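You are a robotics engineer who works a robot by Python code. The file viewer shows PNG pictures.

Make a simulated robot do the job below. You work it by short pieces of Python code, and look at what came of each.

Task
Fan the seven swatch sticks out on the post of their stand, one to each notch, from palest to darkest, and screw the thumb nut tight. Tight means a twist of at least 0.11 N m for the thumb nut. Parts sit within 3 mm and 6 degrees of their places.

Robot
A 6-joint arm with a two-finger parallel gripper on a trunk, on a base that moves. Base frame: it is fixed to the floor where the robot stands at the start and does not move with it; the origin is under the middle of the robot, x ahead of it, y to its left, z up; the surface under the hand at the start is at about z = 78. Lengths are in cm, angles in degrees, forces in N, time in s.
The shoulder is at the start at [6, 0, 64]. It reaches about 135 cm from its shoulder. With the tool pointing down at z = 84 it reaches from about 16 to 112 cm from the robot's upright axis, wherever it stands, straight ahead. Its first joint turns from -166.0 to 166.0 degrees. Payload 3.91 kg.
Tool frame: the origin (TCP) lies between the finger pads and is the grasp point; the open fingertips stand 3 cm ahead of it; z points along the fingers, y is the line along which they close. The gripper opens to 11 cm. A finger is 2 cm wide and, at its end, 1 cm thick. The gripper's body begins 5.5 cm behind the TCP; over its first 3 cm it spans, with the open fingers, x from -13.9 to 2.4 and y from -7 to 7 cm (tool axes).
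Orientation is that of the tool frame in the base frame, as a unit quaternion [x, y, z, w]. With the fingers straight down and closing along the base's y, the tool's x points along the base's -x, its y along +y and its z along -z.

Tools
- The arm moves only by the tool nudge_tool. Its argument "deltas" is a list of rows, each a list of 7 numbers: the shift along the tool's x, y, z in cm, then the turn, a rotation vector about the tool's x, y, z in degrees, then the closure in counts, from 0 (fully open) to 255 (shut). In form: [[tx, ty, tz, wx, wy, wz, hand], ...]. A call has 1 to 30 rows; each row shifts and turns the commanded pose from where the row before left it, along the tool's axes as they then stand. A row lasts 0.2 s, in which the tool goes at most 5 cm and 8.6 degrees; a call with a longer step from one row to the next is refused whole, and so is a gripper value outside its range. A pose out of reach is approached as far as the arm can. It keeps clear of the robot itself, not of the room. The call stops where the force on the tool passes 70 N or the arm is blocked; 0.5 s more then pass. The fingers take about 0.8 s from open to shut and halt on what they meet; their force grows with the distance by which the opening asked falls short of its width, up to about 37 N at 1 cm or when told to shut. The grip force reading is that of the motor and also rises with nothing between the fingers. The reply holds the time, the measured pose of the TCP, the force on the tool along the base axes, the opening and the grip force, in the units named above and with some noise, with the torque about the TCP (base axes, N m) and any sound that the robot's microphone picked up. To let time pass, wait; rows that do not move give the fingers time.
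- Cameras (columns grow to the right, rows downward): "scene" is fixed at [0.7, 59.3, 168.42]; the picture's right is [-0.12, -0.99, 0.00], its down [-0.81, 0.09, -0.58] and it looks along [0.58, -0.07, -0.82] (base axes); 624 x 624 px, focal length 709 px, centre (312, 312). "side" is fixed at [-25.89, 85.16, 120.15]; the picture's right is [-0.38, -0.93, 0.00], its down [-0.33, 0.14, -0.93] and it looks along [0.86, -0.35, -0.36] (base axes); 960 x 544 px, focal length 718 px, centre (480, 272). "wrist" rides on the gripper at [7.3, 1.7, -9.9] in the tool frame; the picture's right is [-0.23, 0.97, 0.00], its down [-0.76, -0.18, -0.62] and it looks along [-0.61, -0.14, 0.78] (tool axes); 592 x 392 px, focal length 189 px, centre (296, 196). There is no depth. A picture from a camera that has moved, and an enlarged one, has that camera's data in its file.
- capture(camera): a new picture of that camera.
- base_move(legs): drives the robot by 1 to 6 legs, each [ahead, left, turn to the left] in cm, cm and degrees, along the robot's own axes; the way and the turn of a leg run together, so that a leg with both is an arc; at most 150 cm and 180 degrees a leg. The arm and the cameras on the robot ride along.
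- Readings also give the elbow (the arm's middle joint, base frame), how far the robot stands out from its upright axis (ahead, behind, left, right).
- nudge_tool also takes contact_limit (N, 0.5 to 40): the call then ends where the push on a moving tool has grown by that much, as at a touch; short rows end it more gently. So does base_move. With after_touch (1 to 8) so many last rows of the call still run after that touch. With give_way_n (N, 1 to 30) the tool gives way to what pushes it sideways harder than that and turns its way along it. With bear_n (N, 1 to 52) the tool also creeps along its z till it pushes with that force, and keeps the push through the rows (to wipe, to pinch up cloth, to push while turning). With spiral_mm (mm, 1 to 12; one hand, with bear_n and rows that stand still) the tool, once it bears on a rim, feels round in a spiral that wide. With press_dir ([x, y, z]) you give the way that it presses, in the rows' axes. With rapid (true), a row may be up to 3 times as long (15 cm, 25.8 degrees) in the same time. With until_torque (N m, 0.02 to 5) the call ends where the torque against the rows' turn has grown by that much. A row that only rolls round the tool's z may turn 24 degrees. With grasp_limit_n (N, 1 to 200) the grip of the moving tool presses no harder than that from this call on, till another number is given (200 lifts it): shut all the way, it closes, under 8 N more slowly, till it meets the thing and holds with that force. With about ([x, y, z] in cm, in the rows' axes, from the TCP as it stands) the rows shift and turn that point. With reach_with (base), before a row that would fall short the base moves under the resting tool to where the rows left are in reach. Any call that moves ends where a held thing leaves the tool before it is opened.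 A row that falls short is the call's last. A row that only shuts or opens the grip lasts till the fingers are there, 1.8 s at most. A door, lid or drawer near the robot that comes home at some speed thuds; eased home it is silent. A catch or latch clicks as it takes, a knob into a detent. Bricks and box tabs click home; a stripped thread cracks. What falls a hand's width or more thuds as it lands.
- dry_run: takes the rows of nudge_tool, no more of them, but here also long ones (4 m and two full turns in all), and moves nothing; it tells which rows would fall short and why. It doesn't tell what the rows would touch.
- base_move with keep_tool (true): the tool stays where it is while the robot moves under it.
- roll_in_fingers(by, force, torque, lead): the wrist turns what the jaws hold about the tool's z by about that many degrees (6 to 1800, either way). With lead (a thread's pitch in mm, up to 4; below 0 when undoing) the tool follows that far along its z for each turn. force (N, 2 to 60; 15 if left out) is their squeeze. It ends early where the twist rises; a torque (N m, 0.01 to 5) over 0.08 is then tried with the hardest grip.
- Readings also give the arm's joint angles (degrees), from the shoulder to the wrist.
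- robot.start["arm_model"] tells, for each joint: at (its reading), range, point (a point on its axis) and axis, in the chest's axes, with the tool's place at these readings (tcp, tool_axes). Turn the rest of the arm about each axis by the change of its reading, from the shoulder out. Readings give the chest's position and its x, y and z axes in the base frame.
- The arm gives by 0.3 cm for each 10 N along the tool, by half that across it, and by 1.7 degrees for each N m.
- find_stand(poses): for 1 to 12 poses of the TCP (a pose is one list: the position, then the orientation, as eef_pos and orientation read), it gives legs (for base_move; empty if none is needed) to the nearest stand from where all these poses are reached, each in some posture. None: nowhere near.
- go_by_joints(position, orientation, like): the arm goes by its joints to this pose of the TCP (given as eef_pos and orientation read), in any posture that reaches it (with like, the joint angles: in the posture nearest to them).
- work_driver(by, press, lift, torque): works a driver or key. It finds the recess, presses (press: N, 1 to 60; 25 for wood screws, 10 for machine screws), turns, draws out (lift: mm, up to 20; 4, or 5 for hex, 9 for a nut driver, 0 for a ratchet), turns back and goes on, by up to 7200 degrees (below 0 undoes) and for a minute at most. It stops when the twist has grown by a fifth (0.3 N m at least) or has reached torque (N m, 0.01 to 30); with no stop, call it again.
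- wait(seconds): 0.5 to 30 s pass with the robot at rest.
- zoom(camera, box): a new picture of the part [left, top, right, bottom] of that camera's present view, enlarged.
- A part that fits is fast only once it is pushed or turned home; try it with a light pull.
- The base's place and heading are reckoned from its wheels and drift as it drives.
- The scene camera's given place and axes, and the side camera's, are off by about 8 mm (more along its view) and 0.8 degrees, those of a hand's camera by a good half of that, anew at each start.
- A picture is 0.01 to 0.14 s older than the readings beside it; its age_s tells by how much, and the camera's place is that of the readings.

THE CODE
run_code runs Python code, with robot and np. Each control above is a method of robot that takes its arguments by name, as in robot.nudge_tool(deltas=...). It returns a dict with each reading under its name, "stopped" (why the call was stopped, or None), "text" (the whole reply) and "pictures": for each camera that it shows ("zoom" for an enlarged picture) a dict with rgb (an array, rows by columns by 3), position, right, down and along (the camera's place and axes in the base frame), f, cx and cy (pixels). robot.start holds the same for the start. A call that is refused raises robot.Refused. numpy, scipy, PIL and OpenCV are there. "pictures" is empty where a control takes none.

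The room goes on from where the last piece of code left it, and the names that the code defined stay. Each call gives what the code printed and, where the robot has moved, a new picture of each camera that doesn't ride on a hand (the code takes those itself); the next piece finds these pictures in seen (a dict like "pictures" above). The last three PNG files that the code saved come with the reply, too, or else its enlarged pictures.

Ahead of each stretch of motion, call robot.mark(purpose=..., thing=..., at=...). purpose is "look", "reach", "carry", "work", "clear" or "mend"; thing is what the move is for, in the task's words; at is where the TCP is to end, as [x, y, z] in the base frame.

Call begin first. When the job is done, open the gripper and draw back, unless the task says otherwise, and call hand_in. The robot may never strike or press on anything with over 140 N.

Request:
begin()

```text
The code runs in /workdir/runs/start0.
t: 0.0
eef_pos: [43.76, 32.6, 110.49]
orientation: [0.0, 1.0, 0.0, 0.0]
force: [0.2, 0.4, 0.4]
torque: [0.0, 0.03, 0.02]
gripper_width: 10.99
grip_force: 0.1
joint angles: [-40.9, -9.0, 0.0, 95.6, 0.0, 93.3, 40.9]
elbow: [2.39, -2.99, 123.23]
robot x, y, heading: [-0.0, -0.69, 0.1]
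stands out: [57.9, 30.5, 39.6, 30.5]
chest position: [6.0, -0.03, 63.91]
chest axes: [[1.0, 0.0, -0.0019], [0.0, 1.0, -0.0008], [0.0019, 0.0008, 1.0]]
at 0 s; pictures: scene, side
```

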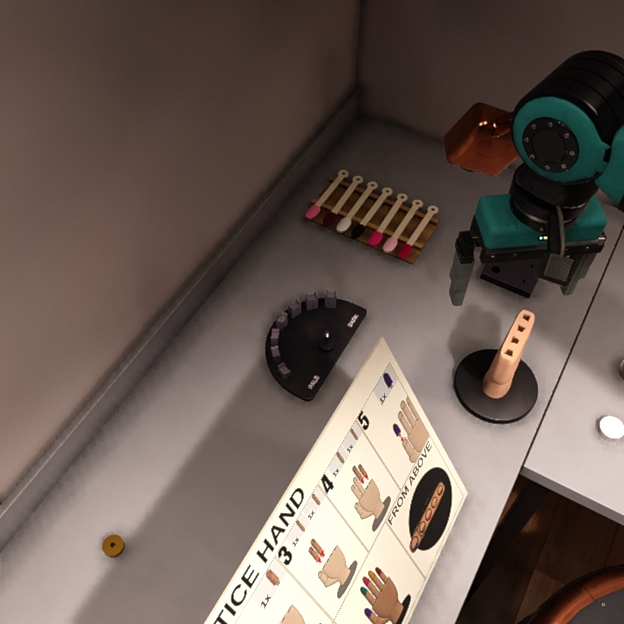

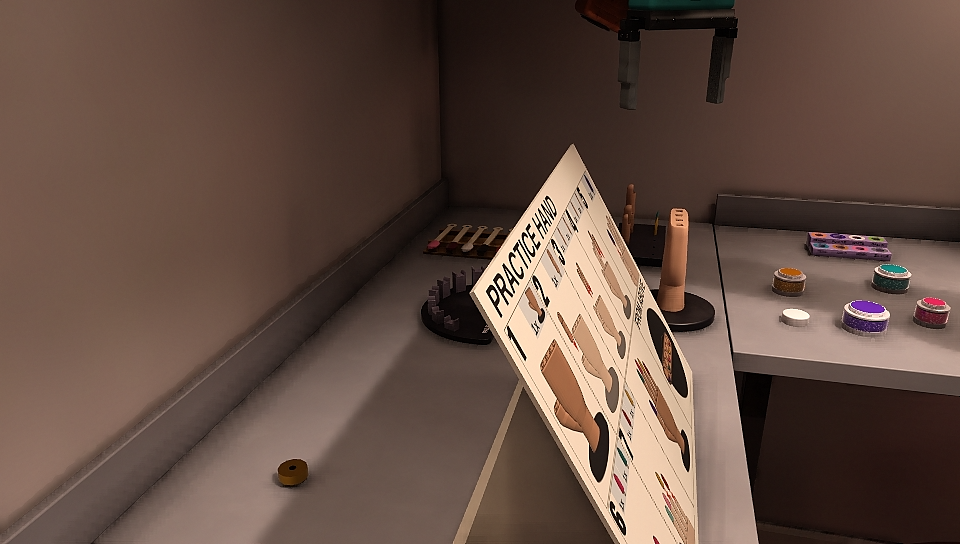

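```python
from PIL import Image
print(robot.start['text'])
print(robot.start['arm_model'])
def sv(p,name,scale=1):
    im=Image.fromarray(p['rgb'])
    if scale!=1: im=im.resize((int(im.width*scale),int(im.height*scale)),Image.LANCZOS)
    im.save(name)
def zoom(cam,box,name=None):
    r=robot.zoom(camera=cam,box=box)
    p=r['pictures']['zoom']
    if name: sv(p,name)
    return p
z1=zoom('scene',[295,140,450,295],'a.png')
z2=zoom('scene',[255,280,380,405],'b.png')
r=robot.capture(camera='wrist'); w0=r['pictures']['wrist']; sv(w0,'c.png',2)
for p in (z1,z2,w0): print({k:(v if k!='rgb' else v.shape) for k,v in p.items()})
```

```text
t: 0.0
eef_pos: [43.76, 32.6, 110.49]
orientation: [0.0, 1.0, 0.0, 0.0]
force: [0.2, 0.4, 0.4]
torque: [0.0, 0.03, 0.02]
gripper_width: 10.99
grip_force: 0.1
joint angles: [-40.9, -9.0, 0.0, 95.6, 0.0, 93.3, 40.9]
elbow: [2.39, -2.99, 123.23]
robot x, y, heading: [-0.0, -0.69, 0.1]
stands out: [57.9, 30.5, 39.6, 30.5]
chest position: [6.0, -0.03, 63.91]
chest axes: [[1.0, 0.0, -0.0019], [0.0, 1.0, -0.0008], [0.0019, 0.0008, 1.0]]
{'at': [-40.89, -9.02, 0.0, 95.64, -0.02, 93.31, 40.89], 'range': [[-164.0, 164.0], [-84.0, 118.0], [0.0, 0.0], [2.0, 147.0], [-164.0, 164.0], [-115.0, 115.0], [-172.0, 172.0]], 'point': [[-0.09, -0.04, -14.94], [-0.12, -0.05, 0.06], [-2.27, -1.9, 17.62], [-3.81, -3.2, 59.33], [9.18, 8.06, 65.01], [37.26, 32.37, 67.28], [37.28, 32.38, 60.28]], 'axis': [[0.0019, 0.0008, -1.0], [-0.6546, 0.756, -0.0006], [0.0, 0.0, 0.0], [-0.6546, 0.756, -0.0006], [0.7545, 0.6534, 0.061], [-0.6546, 0.756, -0.001], [0.0031, 0.0014, -1.0]], 'slides': [False, False, False, False, False, False, False], 'tcp': [37.32, 32.4, 46.78], 'tool_axes': [[-1.0, 0.0001, -0.0031], [0.0001, 1.0, 0.0014], [0.0031, 0.0014, -1.0]]}
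{'position': array([  0.7 ,  59.3 , 168.42]), 'right': array([-0.1155, -0.9933,  0.    ]), 'down': array([-0.8097,  0.0942, -0.5793]), 'along': array([ 0.5754, -0.0669, -0.8151]), 'f': 2854.7, 'cx': 68.4, 'cy': 692.4, 'age_s': 0.048, 'rgb': (624, 624, 3)}
{'position': array([  0.7 ,  59.3 , 168.42]), 'right': array([-0.1155, -0.9933,  0.    ]), 'down': array([-0.8097,  0.0942, -0.5793]), 'along': array([ 0.5754, -0.0669, -0.8151]), 'f': 3539.8, 'cx': 284.5, 'cy': 159.7, 'age_s': 0.048, 'rgb': (624, 624, 3)}
{'position': array([ 36.49,  34.21, 120.39]), 'right': array([ 2.287e-01,  9.735e-01, -2.000e-04]), 'down': array([ 0.7623, -0.179 ,  0.6219]), 'along': array([ 0.6054, -0.1423, -0.7831]), 'f': 189.2, 'cx': 296.0, 'cy': 196.0, 'age_s': 0.023, 'rgb': (392, 592, 3)}
at 0 s; pictures: a.png, b.png, c.png
```

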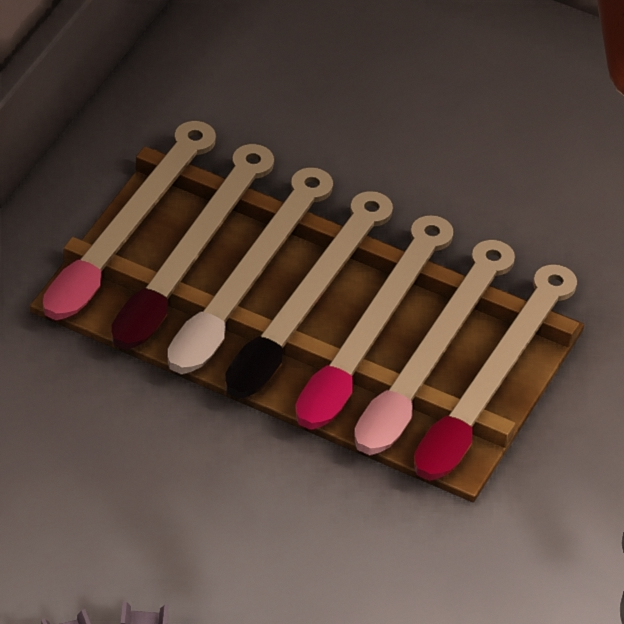

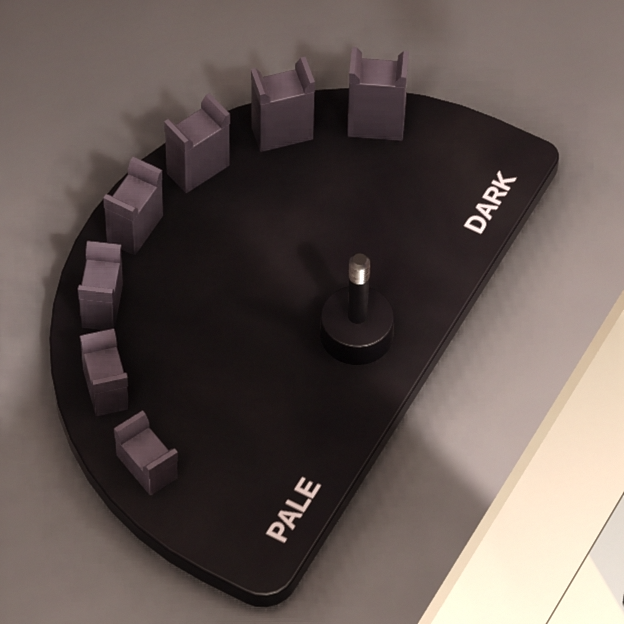

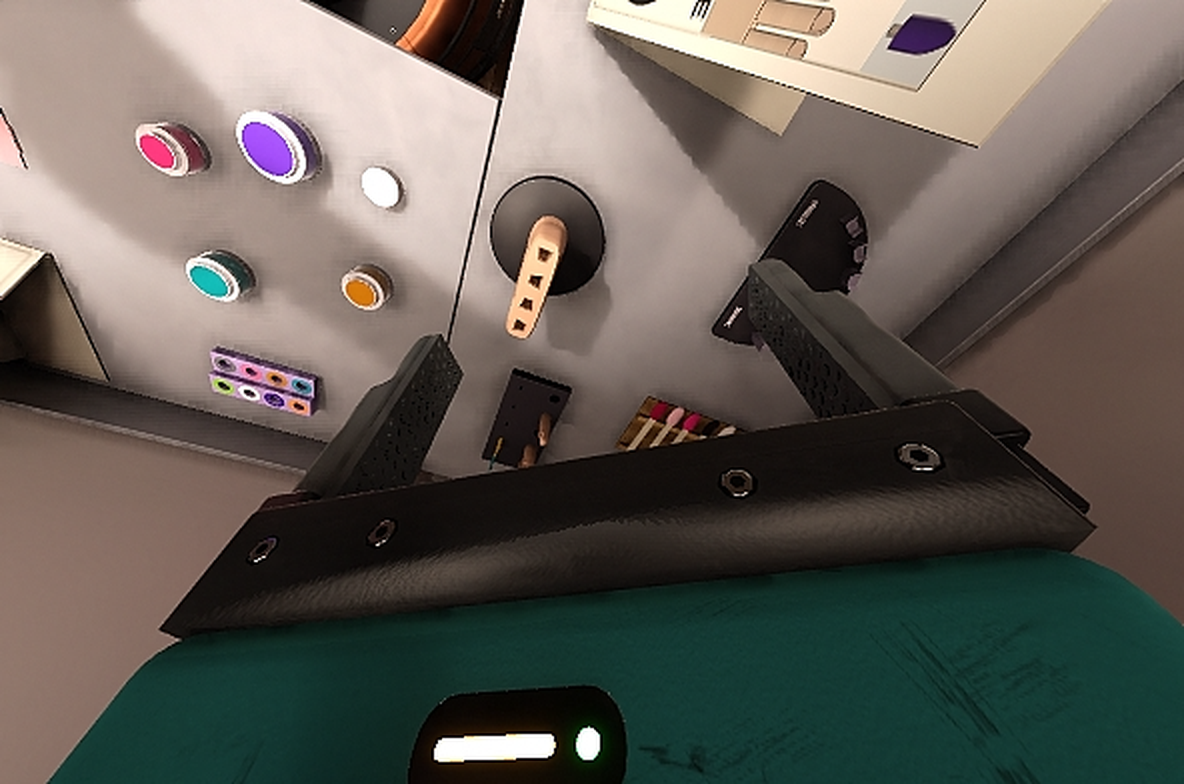

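```python
z3=zoom('side',[410,255,520,355],'a.png')
z4=zoom('side',[415,205,525,275],'b.png')
z5=zoom('scene',[420,80,624,320],'c.png')
for p in (z3,z4,z5): print({k:(v if k!='rgb' else v.shape) for k,v in p.items()})
```

```text
{'position': array([-25.89,  85.16, 120.15]), 'right': array([-0.3791, -0.9254,  0.    ]), 'down': array([-0.3316,  0.1358, -0.9336]), 'along': array([ 0.8639, -0.3539, -0.3583]), 'f': 3906.4, 'cx': 561.6, 'cy': 92.5, 'age_s': 0.048, 'rgb': (544, 960, 3)}
{'position': array([-25.89,  85.16, 120.15]), 'right': array([-0.3791, -0.9254,  0.    ]), 'down': array([-0.3316,  0.1358, -0.9336]), 'along': array([ 0.8639, -0.3539, -0.3583]), 'f': 5580.6, 'cx': 557.7, 'cy': 520.7, 'age_s': 0.048, 'rgb': (544, 960, 3)}
{'position': array([  0.7 ,  59.3 , 168.42]), 'right': array([-0.1155, -0.9933,  0.    ]), 'down': array([-0.8097,  0.0942, -0.5793]), 'along': array([ 0.5754, -0.0669, -0.8151]), 'f': 1843.6, 'cx': -187.2, 'cy': 603.2, 'age_s': 0.048, 'rgb': (624, 624, 3)}
at 0 s; pictures: a.png, b.png, c.png
```

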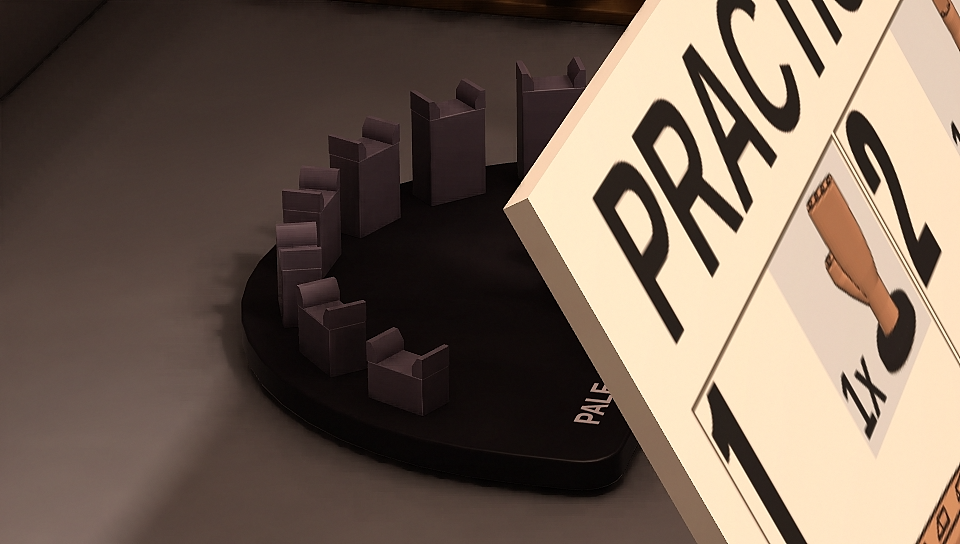

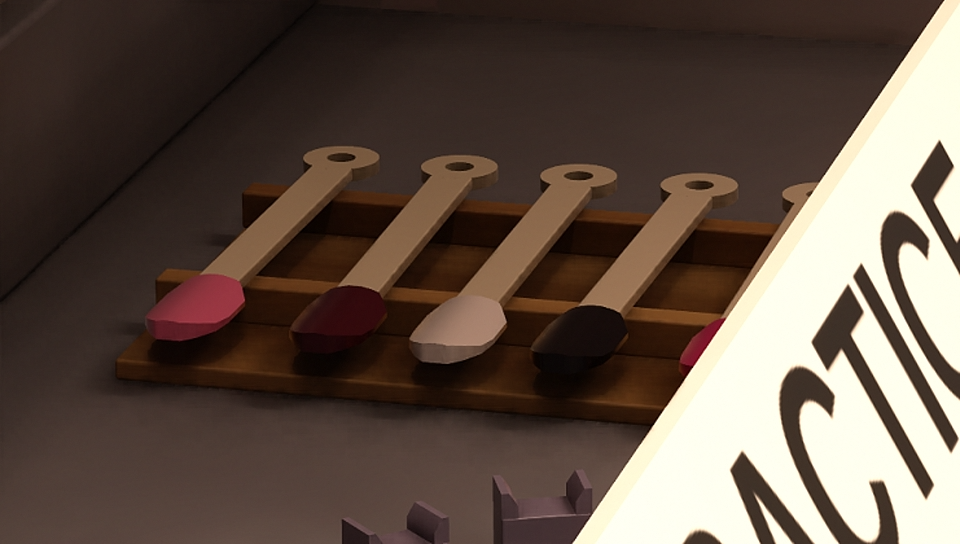

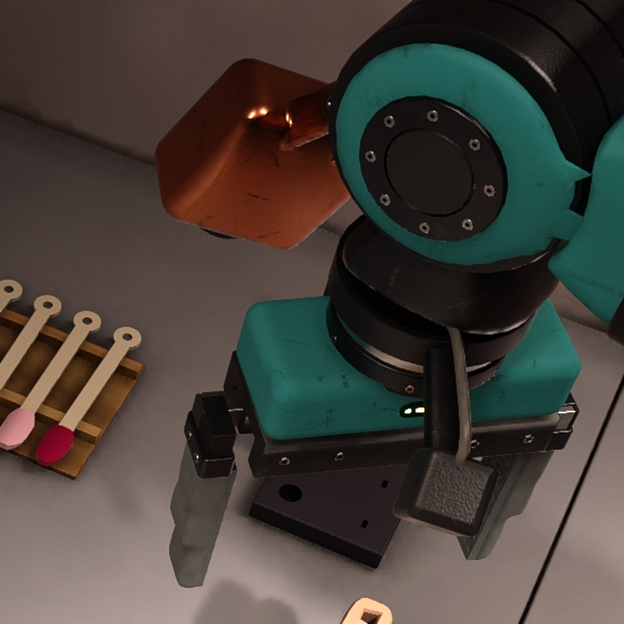

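```python
np.set_printoptions(precision=2,suppress=True,linewidth=160)
def ray(p,u,v):
    d=np.array(p['along'])+np.array(p['right'])*(u-p['cx'])/p['f']+np.array(p['down'])*(v-p['cy'])/p['f']
    return np.array(p['position'],float),d/np.linalg.norm(d)
def proj(p,X):
    d=np.array(X,float)-p['position']
    z=d@p['along']
    return np.stack([p['cx']+p['f']*(d@p['right'])/z,p['cy']+p['f']*(d@p['down'])/z],-1)
def hit(p,u,v,z):
    o,d=ray(p,u,v); return o+d*(z-o[2])/d[2]
def tri(*obs):
    A=np.zeros((3,3));b=np.zeros(3);R=[]
    for p,u,v in obs:
        o,d=ray(p,u,v);M=np.eye(3)-np.outer(d,d);A+=M;b+=M@o;R.append((o,M))
    X=np.linalg.solve(A,b)
    return X,[round(float(np.linalg.norm(M@(X-o))),2) for o,M in R]
S0=robot.start['pictures']['scene'];D0=robot.start['pictures']['side']
for a,b in [((195,135),(341,157)),((253,158),(459,166)),((312,182),(578,175)),((372,206),(699,185))]:
    print('hole',tri((z1,*a),(z4,*b)))
print('rack corner',tri((z1,31,306),(z4,117,362)))
print('nut',tri((S0,112.5,545),(D0,293,467)))
print('sign top corner',tri((S0,384,337),(D0,573,144)), tri((S0,384,337),(D0,573,144),(w0,978/2,147/2)))
print('sign bottom corner',hit(S0,467,495,78))
print('notch1 base corner',tri((z2,152,494),(z3,422,415)))
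print('notch6 base corner',tri((z2,261,150),(z3,432,205)))
print('hand top',tri((S0,528,317),(D0,679,210),(w0,519/2,325/2)))
for z in (78,79,80,81,82,83): print(z,hit(z2,358,322,z),hit(z2,359,260,z))
z6=zoom('scene',[85,520,140,575],'a.png')
z7=zoom('side',[260,445,330,500],'b.png')
```

```text
hole (array([90.43, 43.16, 81.8 ]), [0.22, 0.22])
hole (array([88.75, 40.88, 81.8 ]), [0.22, 0.22])
hole (array([87.02, 38.62, 81.81]), [0.21, 0.21])
hole (array([85.35, 36.33, 81.78]), [0.2, 0.2])
rack corner (array([82.61, 51.16, 80.38]), [0.2, 0.2])
nut (array([30.45, 80.39, 80.73]), [0.15, 0.15])
sign top corner (array([ 41.07,  46.95, 105.43]), [0.05, 0.05]) (array([ 41.08,  46.83, 105.27]), [0.07, 0.21, 0.27])
sign bottom corner [32.68 34.96 78.  ]
notch1 base corner (array([51.46, 57.1 , 80.59]), [0.11, 0.11])
notch6 base corner (array([62.92, 52.63, 80.76]), [0.17, 0.17])
hand top (array([49.47, 25.46, 93.54]), [0.15, 0.13, 0.28])
78 [58.27 50.36 78.  ] [60.51 50.04 78.  ]
79 [57.63 50.46 79.  ] [59.85 50.14 79.  ]
80 [57.   50.56 80.  ] [59.19 50.25 80.  ]
81 [56.36 50.66 81.  ] [58.53 50.35 81.  ]
82 [55.72 50.76 82.  ] [57.86 50.45 82.  ]
83 [55.09 50.86 83.  ] [57.2  50.55 83.  ]
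at 0 s; pictures: a.png, b.png
```

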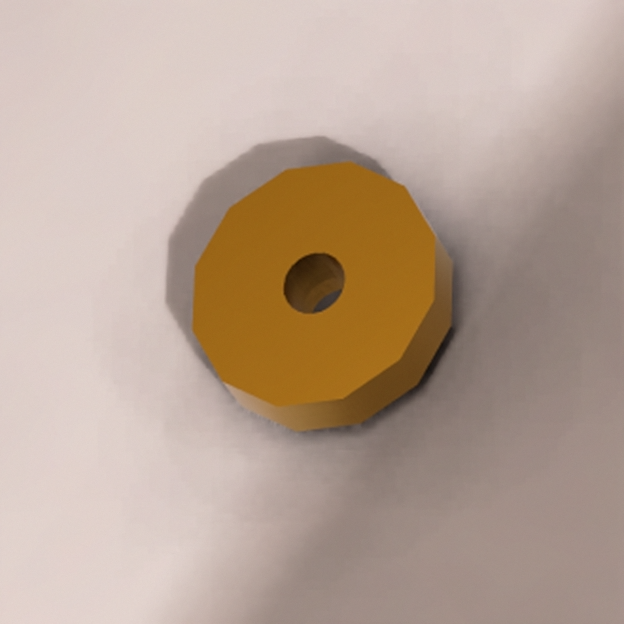

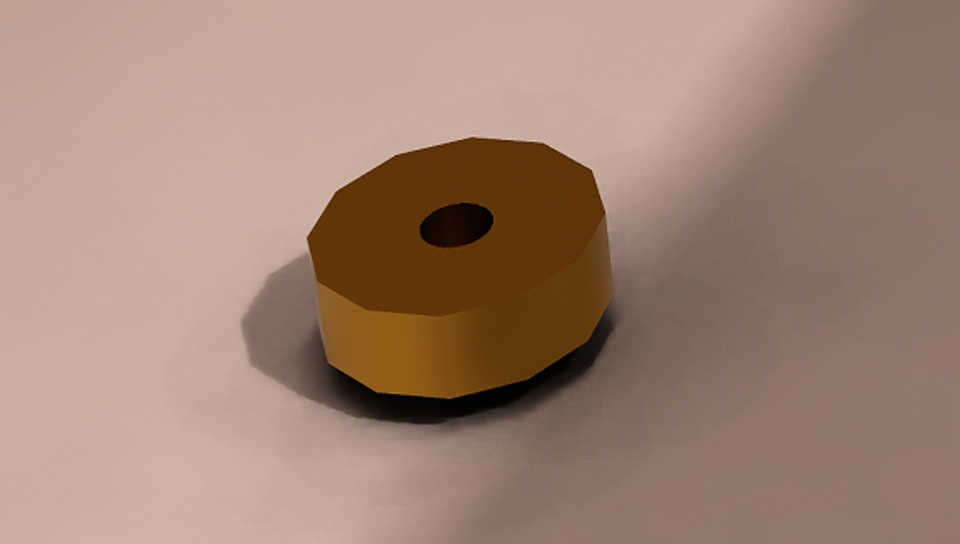

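```python
g1=zoom('scene',[440,190,600,320],'a.png')
g2=zoom('side',[570,0,770,120],'b.png')
g3=zoom('wrist',[150,90,470,260],'c.png')
U=np.array([0.8,-0.6,0]);V=np.array([0.6,0.8,0])
def uv(X): return np.array([X@U,X@V,X[2]])
for n,X in [('wall a',hit(S0,360,118,79.5)),('wall b',hit(S0,0,548,79.5)),('tab corner',hit(S0,522,468,79.5)),('tab r',hit(S0,624,503,79.5)),('tab l',hit(S0,455,624,79.5)),('sign2',hit(D0,470,292,105.4)),('w1',hit(w0,250,48.5,78)),('w2',hit(w0,152,0,78))]:
    print(n,X,uv(X))
```

```text
wall a [107.56  37.64  79.5 ] [63.46 94.65 79.5 ]
wall b [32.17 94.72 79.5 ] [-31.09  95.08  79.5 ]
tab corner [34.95 27.19 79.5 ] [11.65 42.72 79.5 ]
tab r [28.76 15.48 79.5 ] [13.72 29.64 79.5 ]
tab l [16.98 40.54 79.5 ] [-10.74  42.62  79.5 ]
sign2 [  7.12  72.22 105.4 ] [-37.64  62.04 105.4 ]
w1 [35.  26.2 78. ] [12.28 41.97 78.  ]
w2 [25.85 13.48 78.  ] [12.59 26.3  78.  ]
at 0 s; pictures: a.png, b.png, c.png
```

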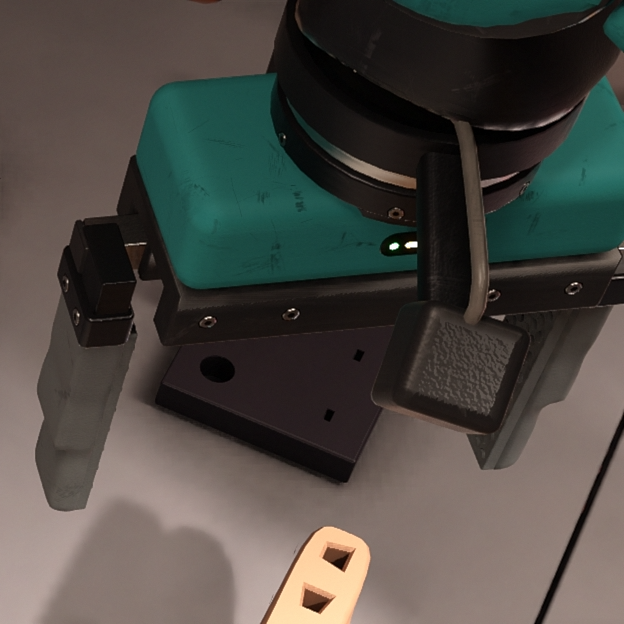

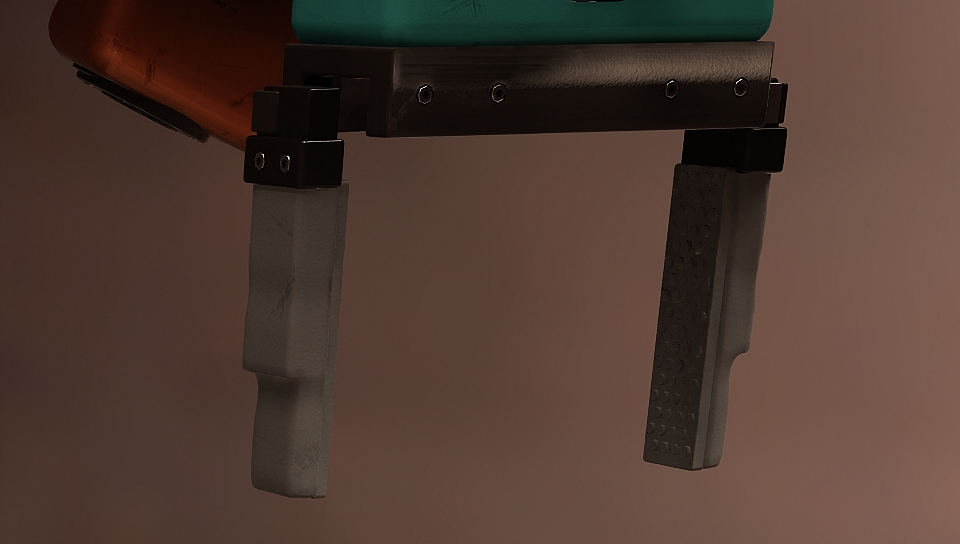

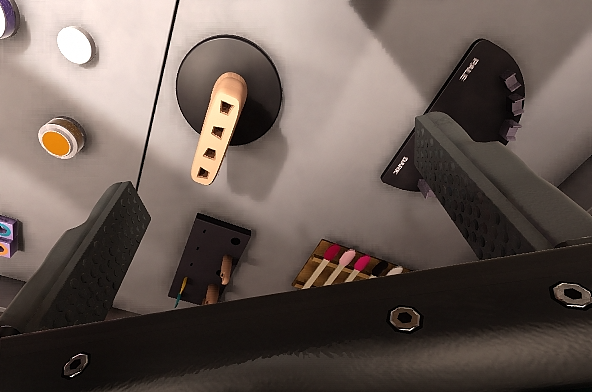

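```python
from scipy.spatial.transform import Rotation as Rot
from PIL import ImageDraw
import cv2
P0=np.array(robot.start['eef_pos']);R0=Rot.from_quat(robot.start['orientation'])
for y in (5.5,-5.5):
  for x in (1,-1):
    X=P0+R0.apply([x,y,3])
    print(x,y,X,proj(g1,X),proj(g2,X),proj(g3,X))
for a,b,c in [((208,322),(425,94),(571,295)),((291,314),(499,92),(404,318)),((493,295),(671,88),(76,365))]:
    X,e=tri((g1,*a),(g2,*b)); print(X,e,R0.inv().apply(X-P0), R0.inv().apply(hit(g3,*c,X[2])-P0))
def gam(p,g=0.6):
    a=p['rgb'].astype(float)/255
    return (np.clip(a,0,1)**g*255).astype(np.uint8)
def tile(ims,name,cols=None):
    ims=[Image.fromarray(i) if isinstance(i,np.ndarray) else i for i in ims]
    cols=cols or len(ims); rows=-(-len(ims)//cols)
    w=max(i.width for i in ims);h=max(i.height for i in ims)
    o=Image.new('RGB',(w*cols,h*rows))
    for k,i in enumerate(ims): o.paste(i,((k%cols)*w,(k//cols)*h))
    o.save(name)
g4=zoom('wrist',[170,150,260,210]);g5=zoom('wrist',[350,115,440,175])
tile([gam(g4),gam(g5)],'a.png')
g6=zoom('scene',[440,270,485,315]);g7=zoom('scene',[545,260,590,305])
tile([gam(g6),gam(g7)],'b.png')
print(robot.start.keys())
```

```text
1 5.5 [ 42.76  38.1  107.49] [ 95.9  506.52] [327.39 532.03] [407.1  131.48]
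-1 5.5 [ 44.76  38.1  107.49] [ 78.58 448.34] [282.48 520.5 ] [406.7  176.74]
1 -5.5 [ 42.76  27.1  107.49] [487.62 469.09] [687.38 506.74] [141.34 188.55]
-1 -5.5 [ 44.76  27.1  107.49] [464.63 412.03] [637.28 496.24] [160.94 225.13]
[ 40.68  37.75 117.77] [0.02, 0.02] [ 3.08  5.15 -7.28] [ 3.66  4.18 -7.28]
[ 40.66  35.72 117.79] [0.01, 0.01] [ 3.1   3.12 -7.3 ] [ 3.7   2.38 -7.3 ]
[ 40.66  30.78 117.83] [0.02, 0.02] [ 3.1  -1.82 -7.34] [ 3.73 -1.87 -7.34]
dict_keys(['stopped', 'text', 't', 'eef_pos', 'orientation', 'force', 'torque', 'gripper_width', 'grip_force', 'joint angles', 'elbow', 'robot x, y, heading', 'stands out', 'chest position', 'chest axes', 'pictures', 'arm_model'])
at 0 s; pictures: a.png, b.png
```

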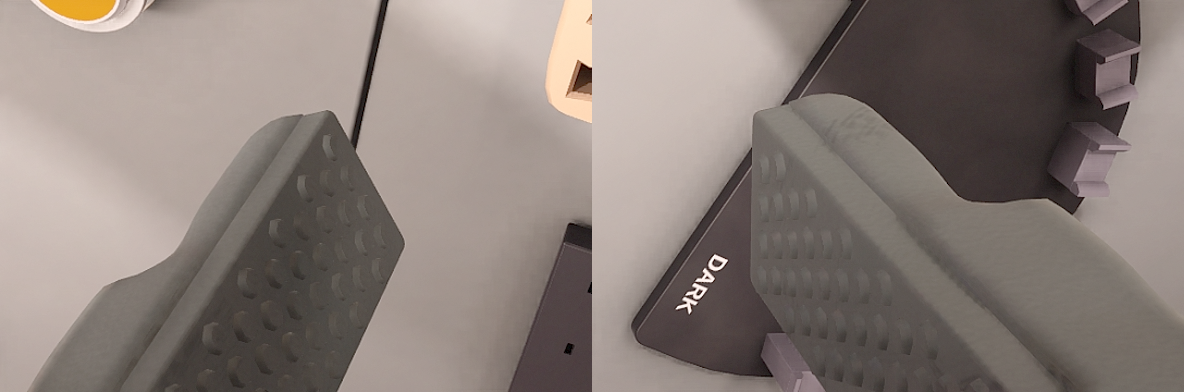

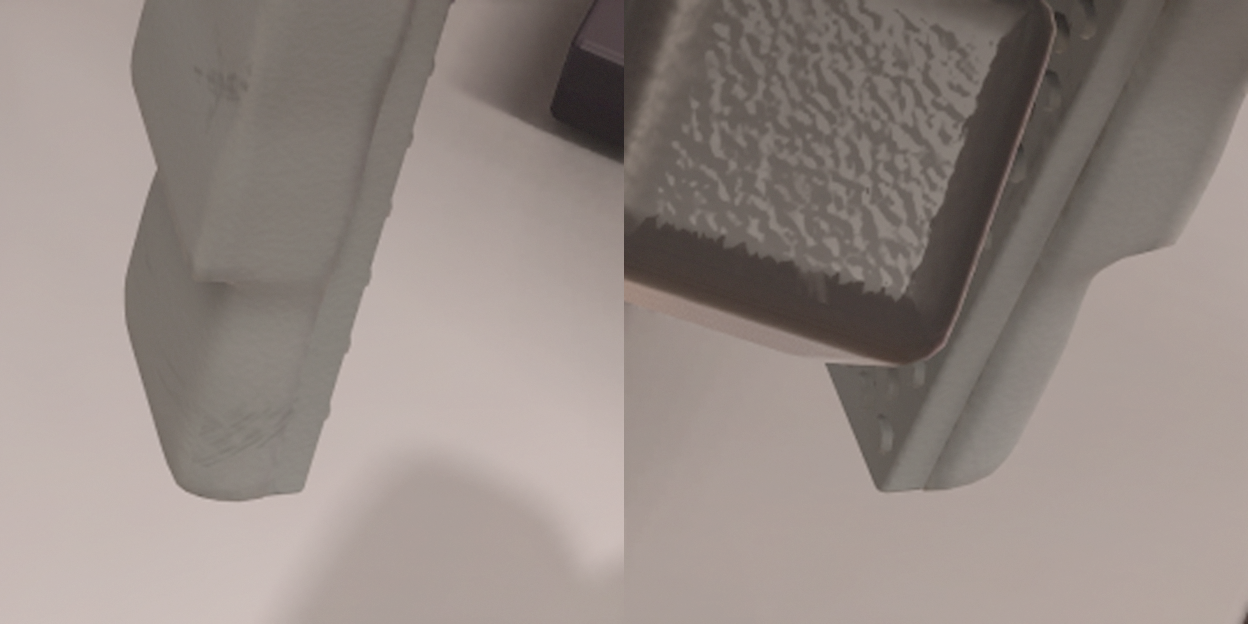

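```python
def zat(cam,X,half=20,base=None):
    b=base or {'scene':S0,'side':D0}[cam]
    u,v=proj(b,X)
    H,W=b['rgb'].shape[:2]
    hx=half*W/H
    u=min(max(u,hx),W-hx);v=min(max(v,half),H-half)
    return zoom(cam,[float(u-hx),float(v-half),float(u+hx),float(v+half)])
Xs=np.array([41.08,46.83,105.27])
h1=zat('scene',Xs,40);h2=zat('side',Xs,40);h3=zat('wrist',Xs,30,w0)
Xh=np.array([48,26.5,93.5])
h4=zat('scene',Xh,40);h5=zat('side',Xh,30);h6=zat('wrist',Xh,32,w0)
tile([h1['rgb'],h4['rgb']],'a.png');tile([h2['rgb'],h5['rgb']],'b.png',1);tile([h3['rgb'],h6['rgb']],'c.png')
```

```text
at 0 s; pictures: a.png, b.png, c.png
```

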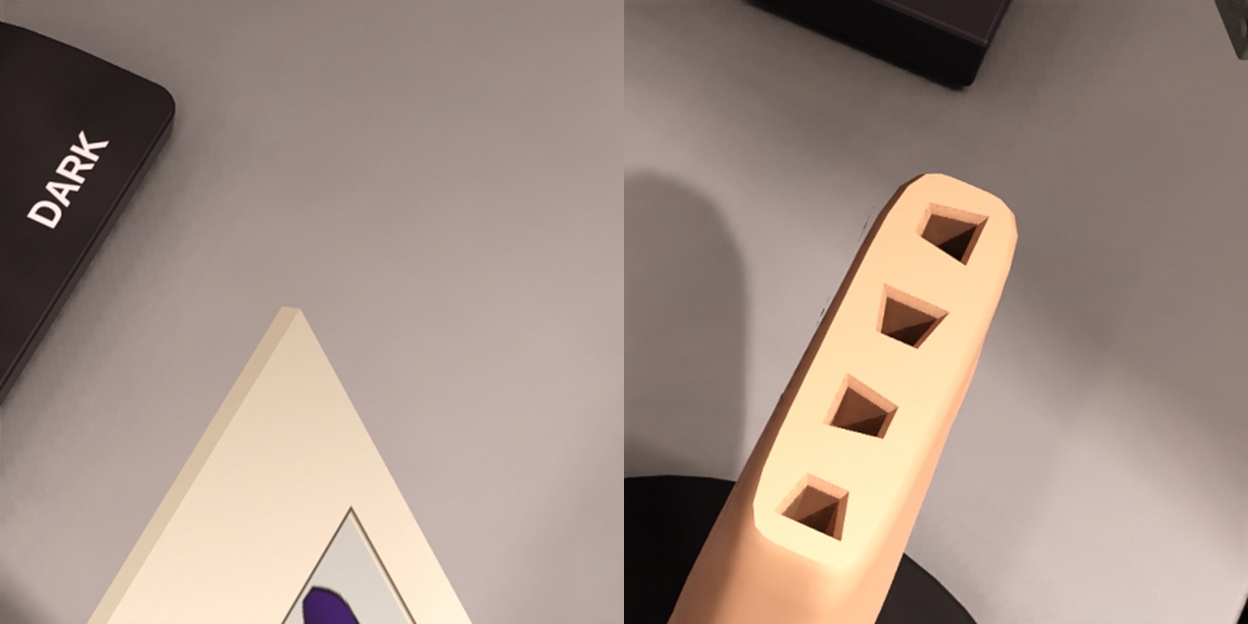

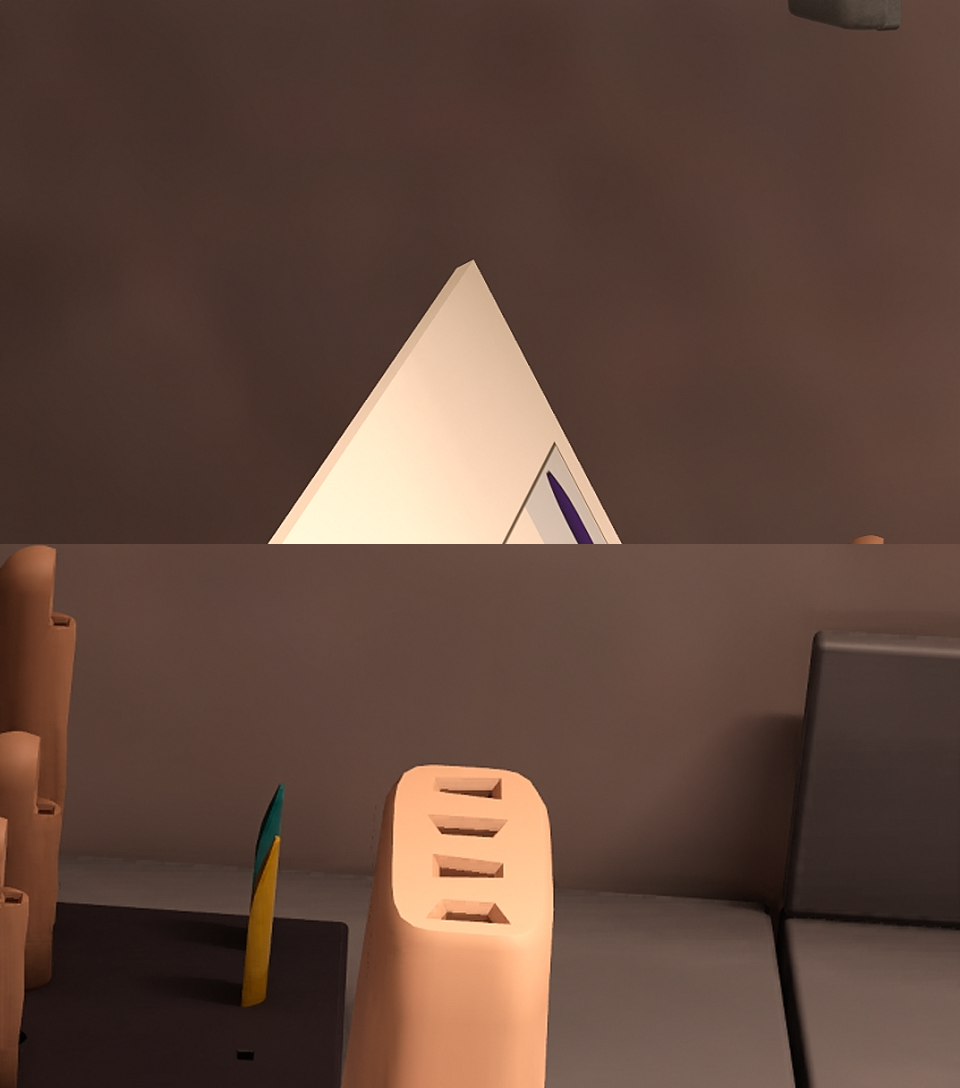

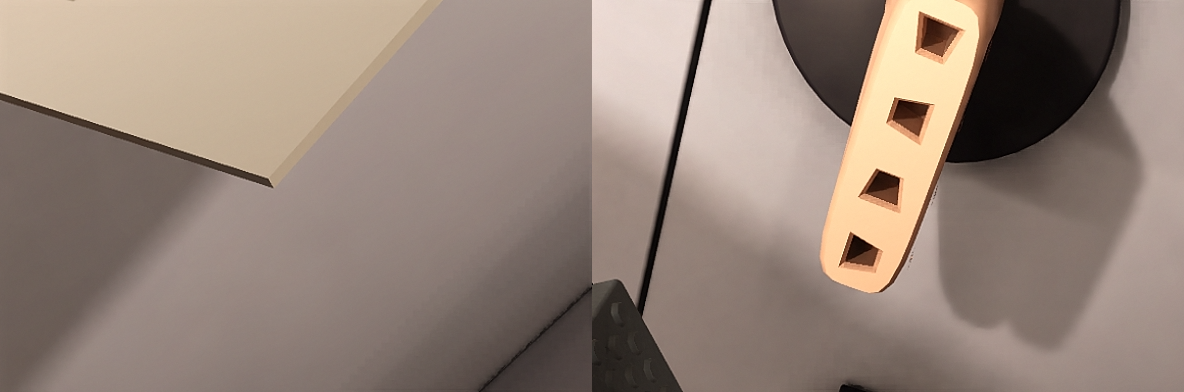

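```python
from scipy.optimize import least_squares
def camname(p):
    if np.allclose(p['position'],S0['position'],atol=0.05): return 'scene'
    if np.allclose(p['position'],D0['position'],atol=0.05): return 'side'
    return 'wrist'
def corr(p,c):
    M=np.stack([p['right'],p['down'],p['along']],1)
    u_,_,vt=np.linalg.svd(M);M=u_@vt
    M2=M@Rot.from_rotvec(np.radians(c[3:6])).as_matrix()
    q=dict(p);q['position']=np.array(p['position'])+M@c[:3];q['right'],q['down'],q['along']=M2.T
    return q
OBS=[]
def ob(n,*l):
    for p,u,v in l: OBS.append((n,p,u,v))
ob('sgF',(h1,299,308),(h2,473,260),(h3,268,177))
ob('sgB',(h1,282,307),(h2,456,268),(h3,273,187))
ob('sgP',(h1,351,507),(h2,555,443))
ob('hh1',(h4,365,217),(h5,502,235),(h6,247,266))
ob('hh4a',(h4,153,513),(h5,427,375),(h6,374,31))
ob('hh4b',(h4,217,541),(h5,510,381),(h6,327,11))
ob('f++',(g6,303,491),(g2,326,497),(g5,162,111))
ob('f-+',(g5,159,277))
ob('f+-',(g7,255,492),(g2,694,470),(g4,331,110))
ob('f--',(g2,643,461),(g4,406,243))
ob('s1',(g1,208,322),(g2,425,94),(g3,571,295))
ob('s2',(g1,291,314),(g2,499,92),(g3,404,318))
ob('s3',(g1,493,295),(g2,671,88),(g3,76,365))
ob('s4',(g1,573,288),(g2,740,87),(w0,131,274.5))
for i,(a,b) in enumerate([((195,135),(341,157)),((253,158),(459,166)),((312,182),(578,175)),((372,206),(699,185))]):
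    ob('hole%d'%i,(z1,*a),(z4,*b))
ob('nut',(z6,314,283),(z7,456,225))
ob('nb1',(z2,152,494),(z3,422,415))
ob('nb6',(z2,261,150),(z3,432,205))
KNOWN={'f++':P0+R0.apply([1,5.5,3]),'f-+':P0+R0.apply([-1,5.5,3]),'f+-':P0+R0.apply([1,-5.5,3]),'f--':P0+R0.apply([-1,-5.5,3])}
LEVEL=[['hole0','hole1','hole2','hole3'],['nb1','nb6'],['hh1','hh4a','hh4b']]
CAL={k:np.zeros(6) for k in ('scene','side','wrist')};PT={}
def BA(verbose=True):
    global CAL,PT
    names=list(dict.fromkeys(o[0] for o in OBS))
    X0=[]
    for n in names:
        if n in KNOWN: X0.append(KNOWN[n])
        elif n in PT: X0.append(PT[n])
        else:
            l=[(corr(o[1],CAL[camname(o[1])]),o[2],o[3]) for o in OBS if o[0]==n]
            X0.append(tri(*l)[0] if len(l)>1 else hit(*l[0],81))
    x0=np.concatenate([CAL['scene'],CAL['side'],CAL['wrist'],np.ravel(X0)])
    pics={id(o[1]):(o[1],camname(o[1])) for o in OBS}
    def f(x,det=False):
        C={'scene':x[:6],'side':x[6:12],'wrist':x[12:18]};X=dict(zip(names,x[18:].reshape(-1,3)))
        Q={k:corr(p,C[c]) for k,(p,c) in pics.items()}
        r=[];d=[]
        for n,p,u,v in OBS:
            q=Q[id(p)];dep=(X[n]-q['position'])@q['along']
            s=np.hypot(1.0,0.02*p['f']/dep)
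            e=proj(q,X[n])-[u,v];r.append(e/s);d.append((n,pics[id(p)][1],e*dep/p['f']))
        for n in names:
            if n in KNOWN:r.append((X[n]-KNOWN[n])/0.05)
        for L in LEVEL:
            z=np.array([X[n][2] for n in L if n in X]);r.append((z-z.mean())/0.015)
        for k,s in (('scene',1),('side',1),('wrist',0.55)): r.append(C[k]/(s*np.array([.6,.6,1,.6,.6,.6])))
        return d if det else np.concatenate(r)
    s=least_squares(f,x0)
    x=s.x;CAL={'scene':x[:6],'side':x[6:12],'wrist':x[12:18]};PT=dict(zip(names,x[18:].reshape(-1,3)))
    sd=np.sqrt(np.diag(np.linalg.pinv(s.jac.T@s.jac)))
    print('cost',s.cost,len(s.fun)-len(x));print(CAL)
    if verbose:
        for i,n in enumerate(names): print(n,PT[n],sd[18+3*i:21+3*i])
    for n,c,e in f(x,True):
        if np.linalg.norm(e)>0.06: print('res',n,c,e)
BA()
def C(p): return corr(p,CAL[camname(p)])
```

```text
cost 12.619919696153687 62
{'scene': array([ 0.12, -0.03,  0.92,  0.08,  0.25,  0.11]), 'side': array([ 0.48, -0.05,  0.73, -0.42, -0.27,  0.32]), 'wrist': array([ 0.19,  0.27,  0.93,  0.02, -0.37,  0.16])}
sgF [ 41.72  46.47 104.6 ] [0.06 0.07 0.06]
sgB [ 41.87  46.67 104.45] [0.06 0.07 0.06]
sgP [ 40.07  45.81 101.96] [0.07 0.07 0.07]
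hh1 [50.7  24.14 92.16] [0.09 0.08 0.09]
hh4a [45.47 29.3  92.16] [0.07 0.06 0.09]
hh4b [44.81 28.41 92.16] [0.07 0.06 0.09]
f++ [ 42.78  38.12 107.52] [0.03 0.04 0.04]
f-+ [ 44.7   38.14 107.47] [0.04 0.04 0.05]
f+- [ 42.8   27.08 107.5 ] [0.03 0.04 0.04]
f-- [ 44.74  27.07 107.48] [0.04 0.04 0.04]
s1 [ 41.43  37.11 116.83] [0.05 0.05 0.05]
s2 [ 41.41  35.07 116.84] [0.06 0.05 0.05]
s3 [ 41.44  30.08 116.82] [0.06 0.06 0.06]
s4 [ 41.42  28.07 116.82] [0.06 0.06 0.06]
hole0 [92.25 42.34 80.15] [0.35 0.2  0.23]
hole1 [90.53 40.05 80.15] [0.34 0.2  0.23]
hole2 [88.79 37.76 80.15] [0.33 0.2  0.23]
hole3 [87.05 35.46 80.14] [0.32 0.19 0.23]
nut [31.34 80.04 79.68] [0.21 0.23 0.21]
nb1 [52.44 56.58 79.43] [0.16 0.15 0.18]
nb6 [64.12 52.03 79.43] [0.2  0.15 0.18]
at 0 s; pictures: none, as the robot has not moved
```

```python
k1=zoom('scene',[307,320,347,360]);k2=zoom('scene',[285,283,345,343]);k3=zoom('scene',[260,320,320,380])
tile([gam(k1,0.5)],'a.png');tile([gam(k2,0.7),gam(k3,0.7)],'b.png')
k4=zoom('side',[420,262,500,337]);tile([gam(k4,0.6)],'c.png')
for n,(u,v) in enumerate([(72,290),(140,318),(196,342),(255,365),(325,397),(384,421),(444,448)]):
    c=z1['rgb'][v-8:v+8,u-8:u+8].reshape(-1,3).mean(0);print(n,c,c@[.2126,.7152,.0722],cv2.cvtColor(np.uint8([[c]]),cv2.COLOR_RGB2LAB)[0,0])
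```

```text
0 [156.74  59.24  75.91] 81.17132109375 [100 170 139]
1 [46.06  5.18 11.12] 14.299794531249999 [ 17 149 134]
2 [175.51 146.97 130.68] 151.86316015625 [160 136 141]
3 [10.98  6.13  6.3 ] 7.1716453125 [  5 130 128]
4 [172.34  15.98  65.16] 52.77296328125001 [ 94 188 144]
5 [199.62 131.04 128.21] 145.41458124999997 [157 154 141]
6 [130.85   5.16  36.07] 34.11693828125 [ 68 176 148]
at 0 s; pictures: a.png, b.png, c.png
```

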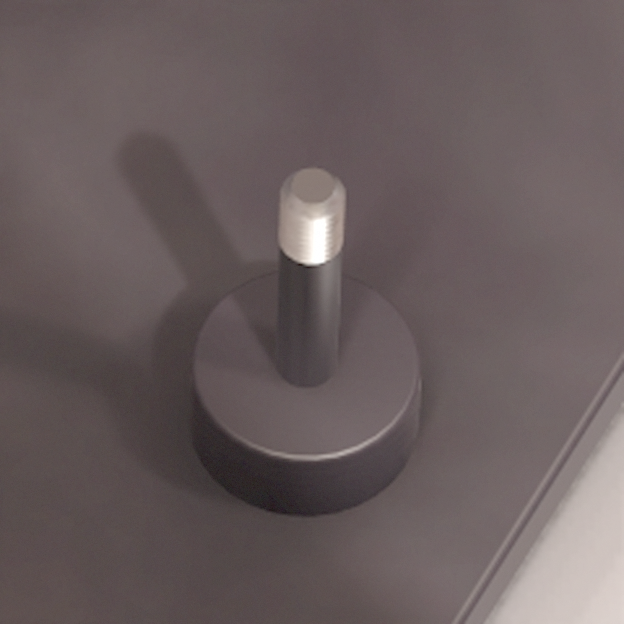

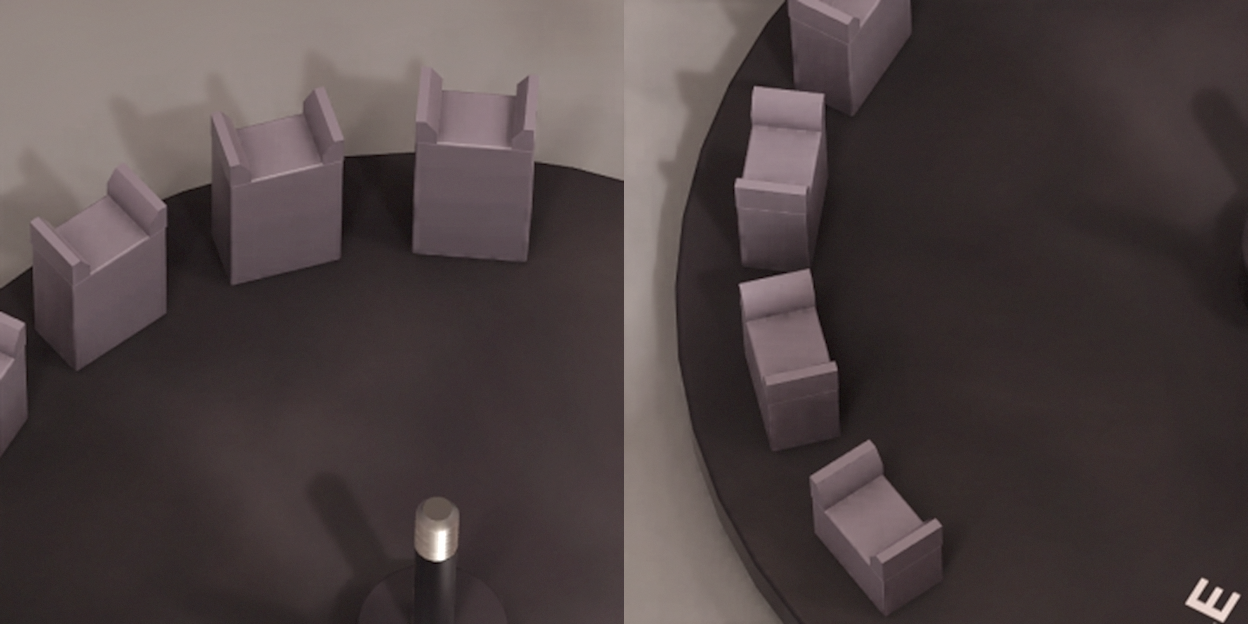

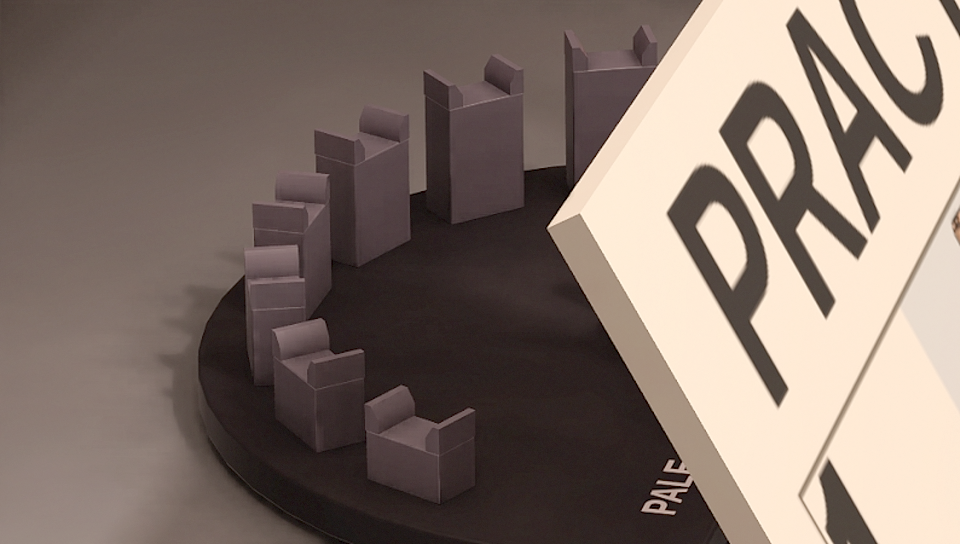

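```python
NO=[(k2,6,0,1,0,414,253),(k2,6,0,-1,0,527,261),(k2,6,0,1,1,417,142),(k2,6,0,-1,1,533,149),
(k2,5,0,1,0,233,283),(k2,5,0,-1,0,339,259),(k2,5,0,1,1,233,184),(k2,5,0,-1,1,342,160),
(k4,5,0,1,0,452,222),(k4,5,0,-1,0,523,206),(k4,5,0,1,1,451,110),(k4,5,0,-1,1,523,94),(k4,5,1,1,0,427,208),
(k2,4,0,1,0,77,367),(k2,4,0,-1,0,165,315),(k2,4,0,1,1,76,283),(k2,4,0,-1,1,166,229),(k4,4,0,1,0,357,265),(k4,4,0,-1,0,409,239),
(k3,3,0,1,0,226,113),(k3,3,0,-1,0,287,38),(k3,2,0,1,0,183,270),(k3,2,1,1,0,117,264),
(k3,1,0,1,0,214,435),(k3,1,1,1,0,149,449),(k4,1,0,1,0,364,439),(k4,1,1,1,0,317,450),
(k3,0,0,1,0,317,577),(k3,0,1,1,0,263,613),(k4,0,0,1,0,474,486),(k4,0,1,1,0,440,502),(k4,0,1,-1,0,368,480),(k4,0,0,1,1,474,439),(k4,0,1,1,1,439,455),(k4,0,1,-1,1,366,433)]
def npt(m,i,o,s,fl):
    cx,cy,z0,a0,da,ri,ro,w,h0,dh=m
    a=np.radians(a0+i*da);e=np.array([np.cos(a),np.sin(a),0]);t=np.array([-e[1],e[0],0])
    return np.array([cx,cy,z0+fl*(h0+i*dh)])+e*(ro if o else ri)+t*s*w
def fitstand():
    Q=[(C(n[0]),)+n[1:] for n in NO]
    s=least_squares(lambda m:np.concatenate([proj(n[0],npt(m,*n[1:5]))-n[5:] for n in Q]),[57,50,79.4,120,-20,7,8,.9,1,.3])
    print(np.round(s.x,3).tolist(),np.abs(s.fun).max(),s.fun.std());return s.x
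SM=fitstand()
def onaxis(p,u,v,xy):
    o,d=ray(C(p),u,v);t=((np.array(xy)-o[:2])@d[:2])/(d[:2]@d[:2]);return o+t*d
print('hub top',onaxis(k1,307,365,SM[:2]),'post top',onaxis(k1,313,186,SM[:2]),'thread bottom',onaxis(k1,311,238,SM[:2]))
dep=(np.array([*SM[:2],82])-C(k1)['position'])@C(k1)['along'];print('scale',dep/k1['f'],np.array([224,63,67,43])*dep/k1['f'])
m1=zoom('scene',[330,175,400,245]);m2=zoom('scene',[375,192,445,262])
tile([gam(m1,0.8),gam(m2,0.8)],'a.png')
```

```text
[57.188, 50.036, 79.432, 120.208, -22.124, 7.12, 8.071, 0.818, 0.892, 0.309] 5.215509702802166 1.3181509511450997
hub top [57.18 49.99 80.31] post top [57.18 49.99 83.32] thread bottom [57.18 49.99 82.46]
scale 0.009280103677947281 [2.08 0.58 0.62 0.4 ]
at 0 s; pictures: a.png
```

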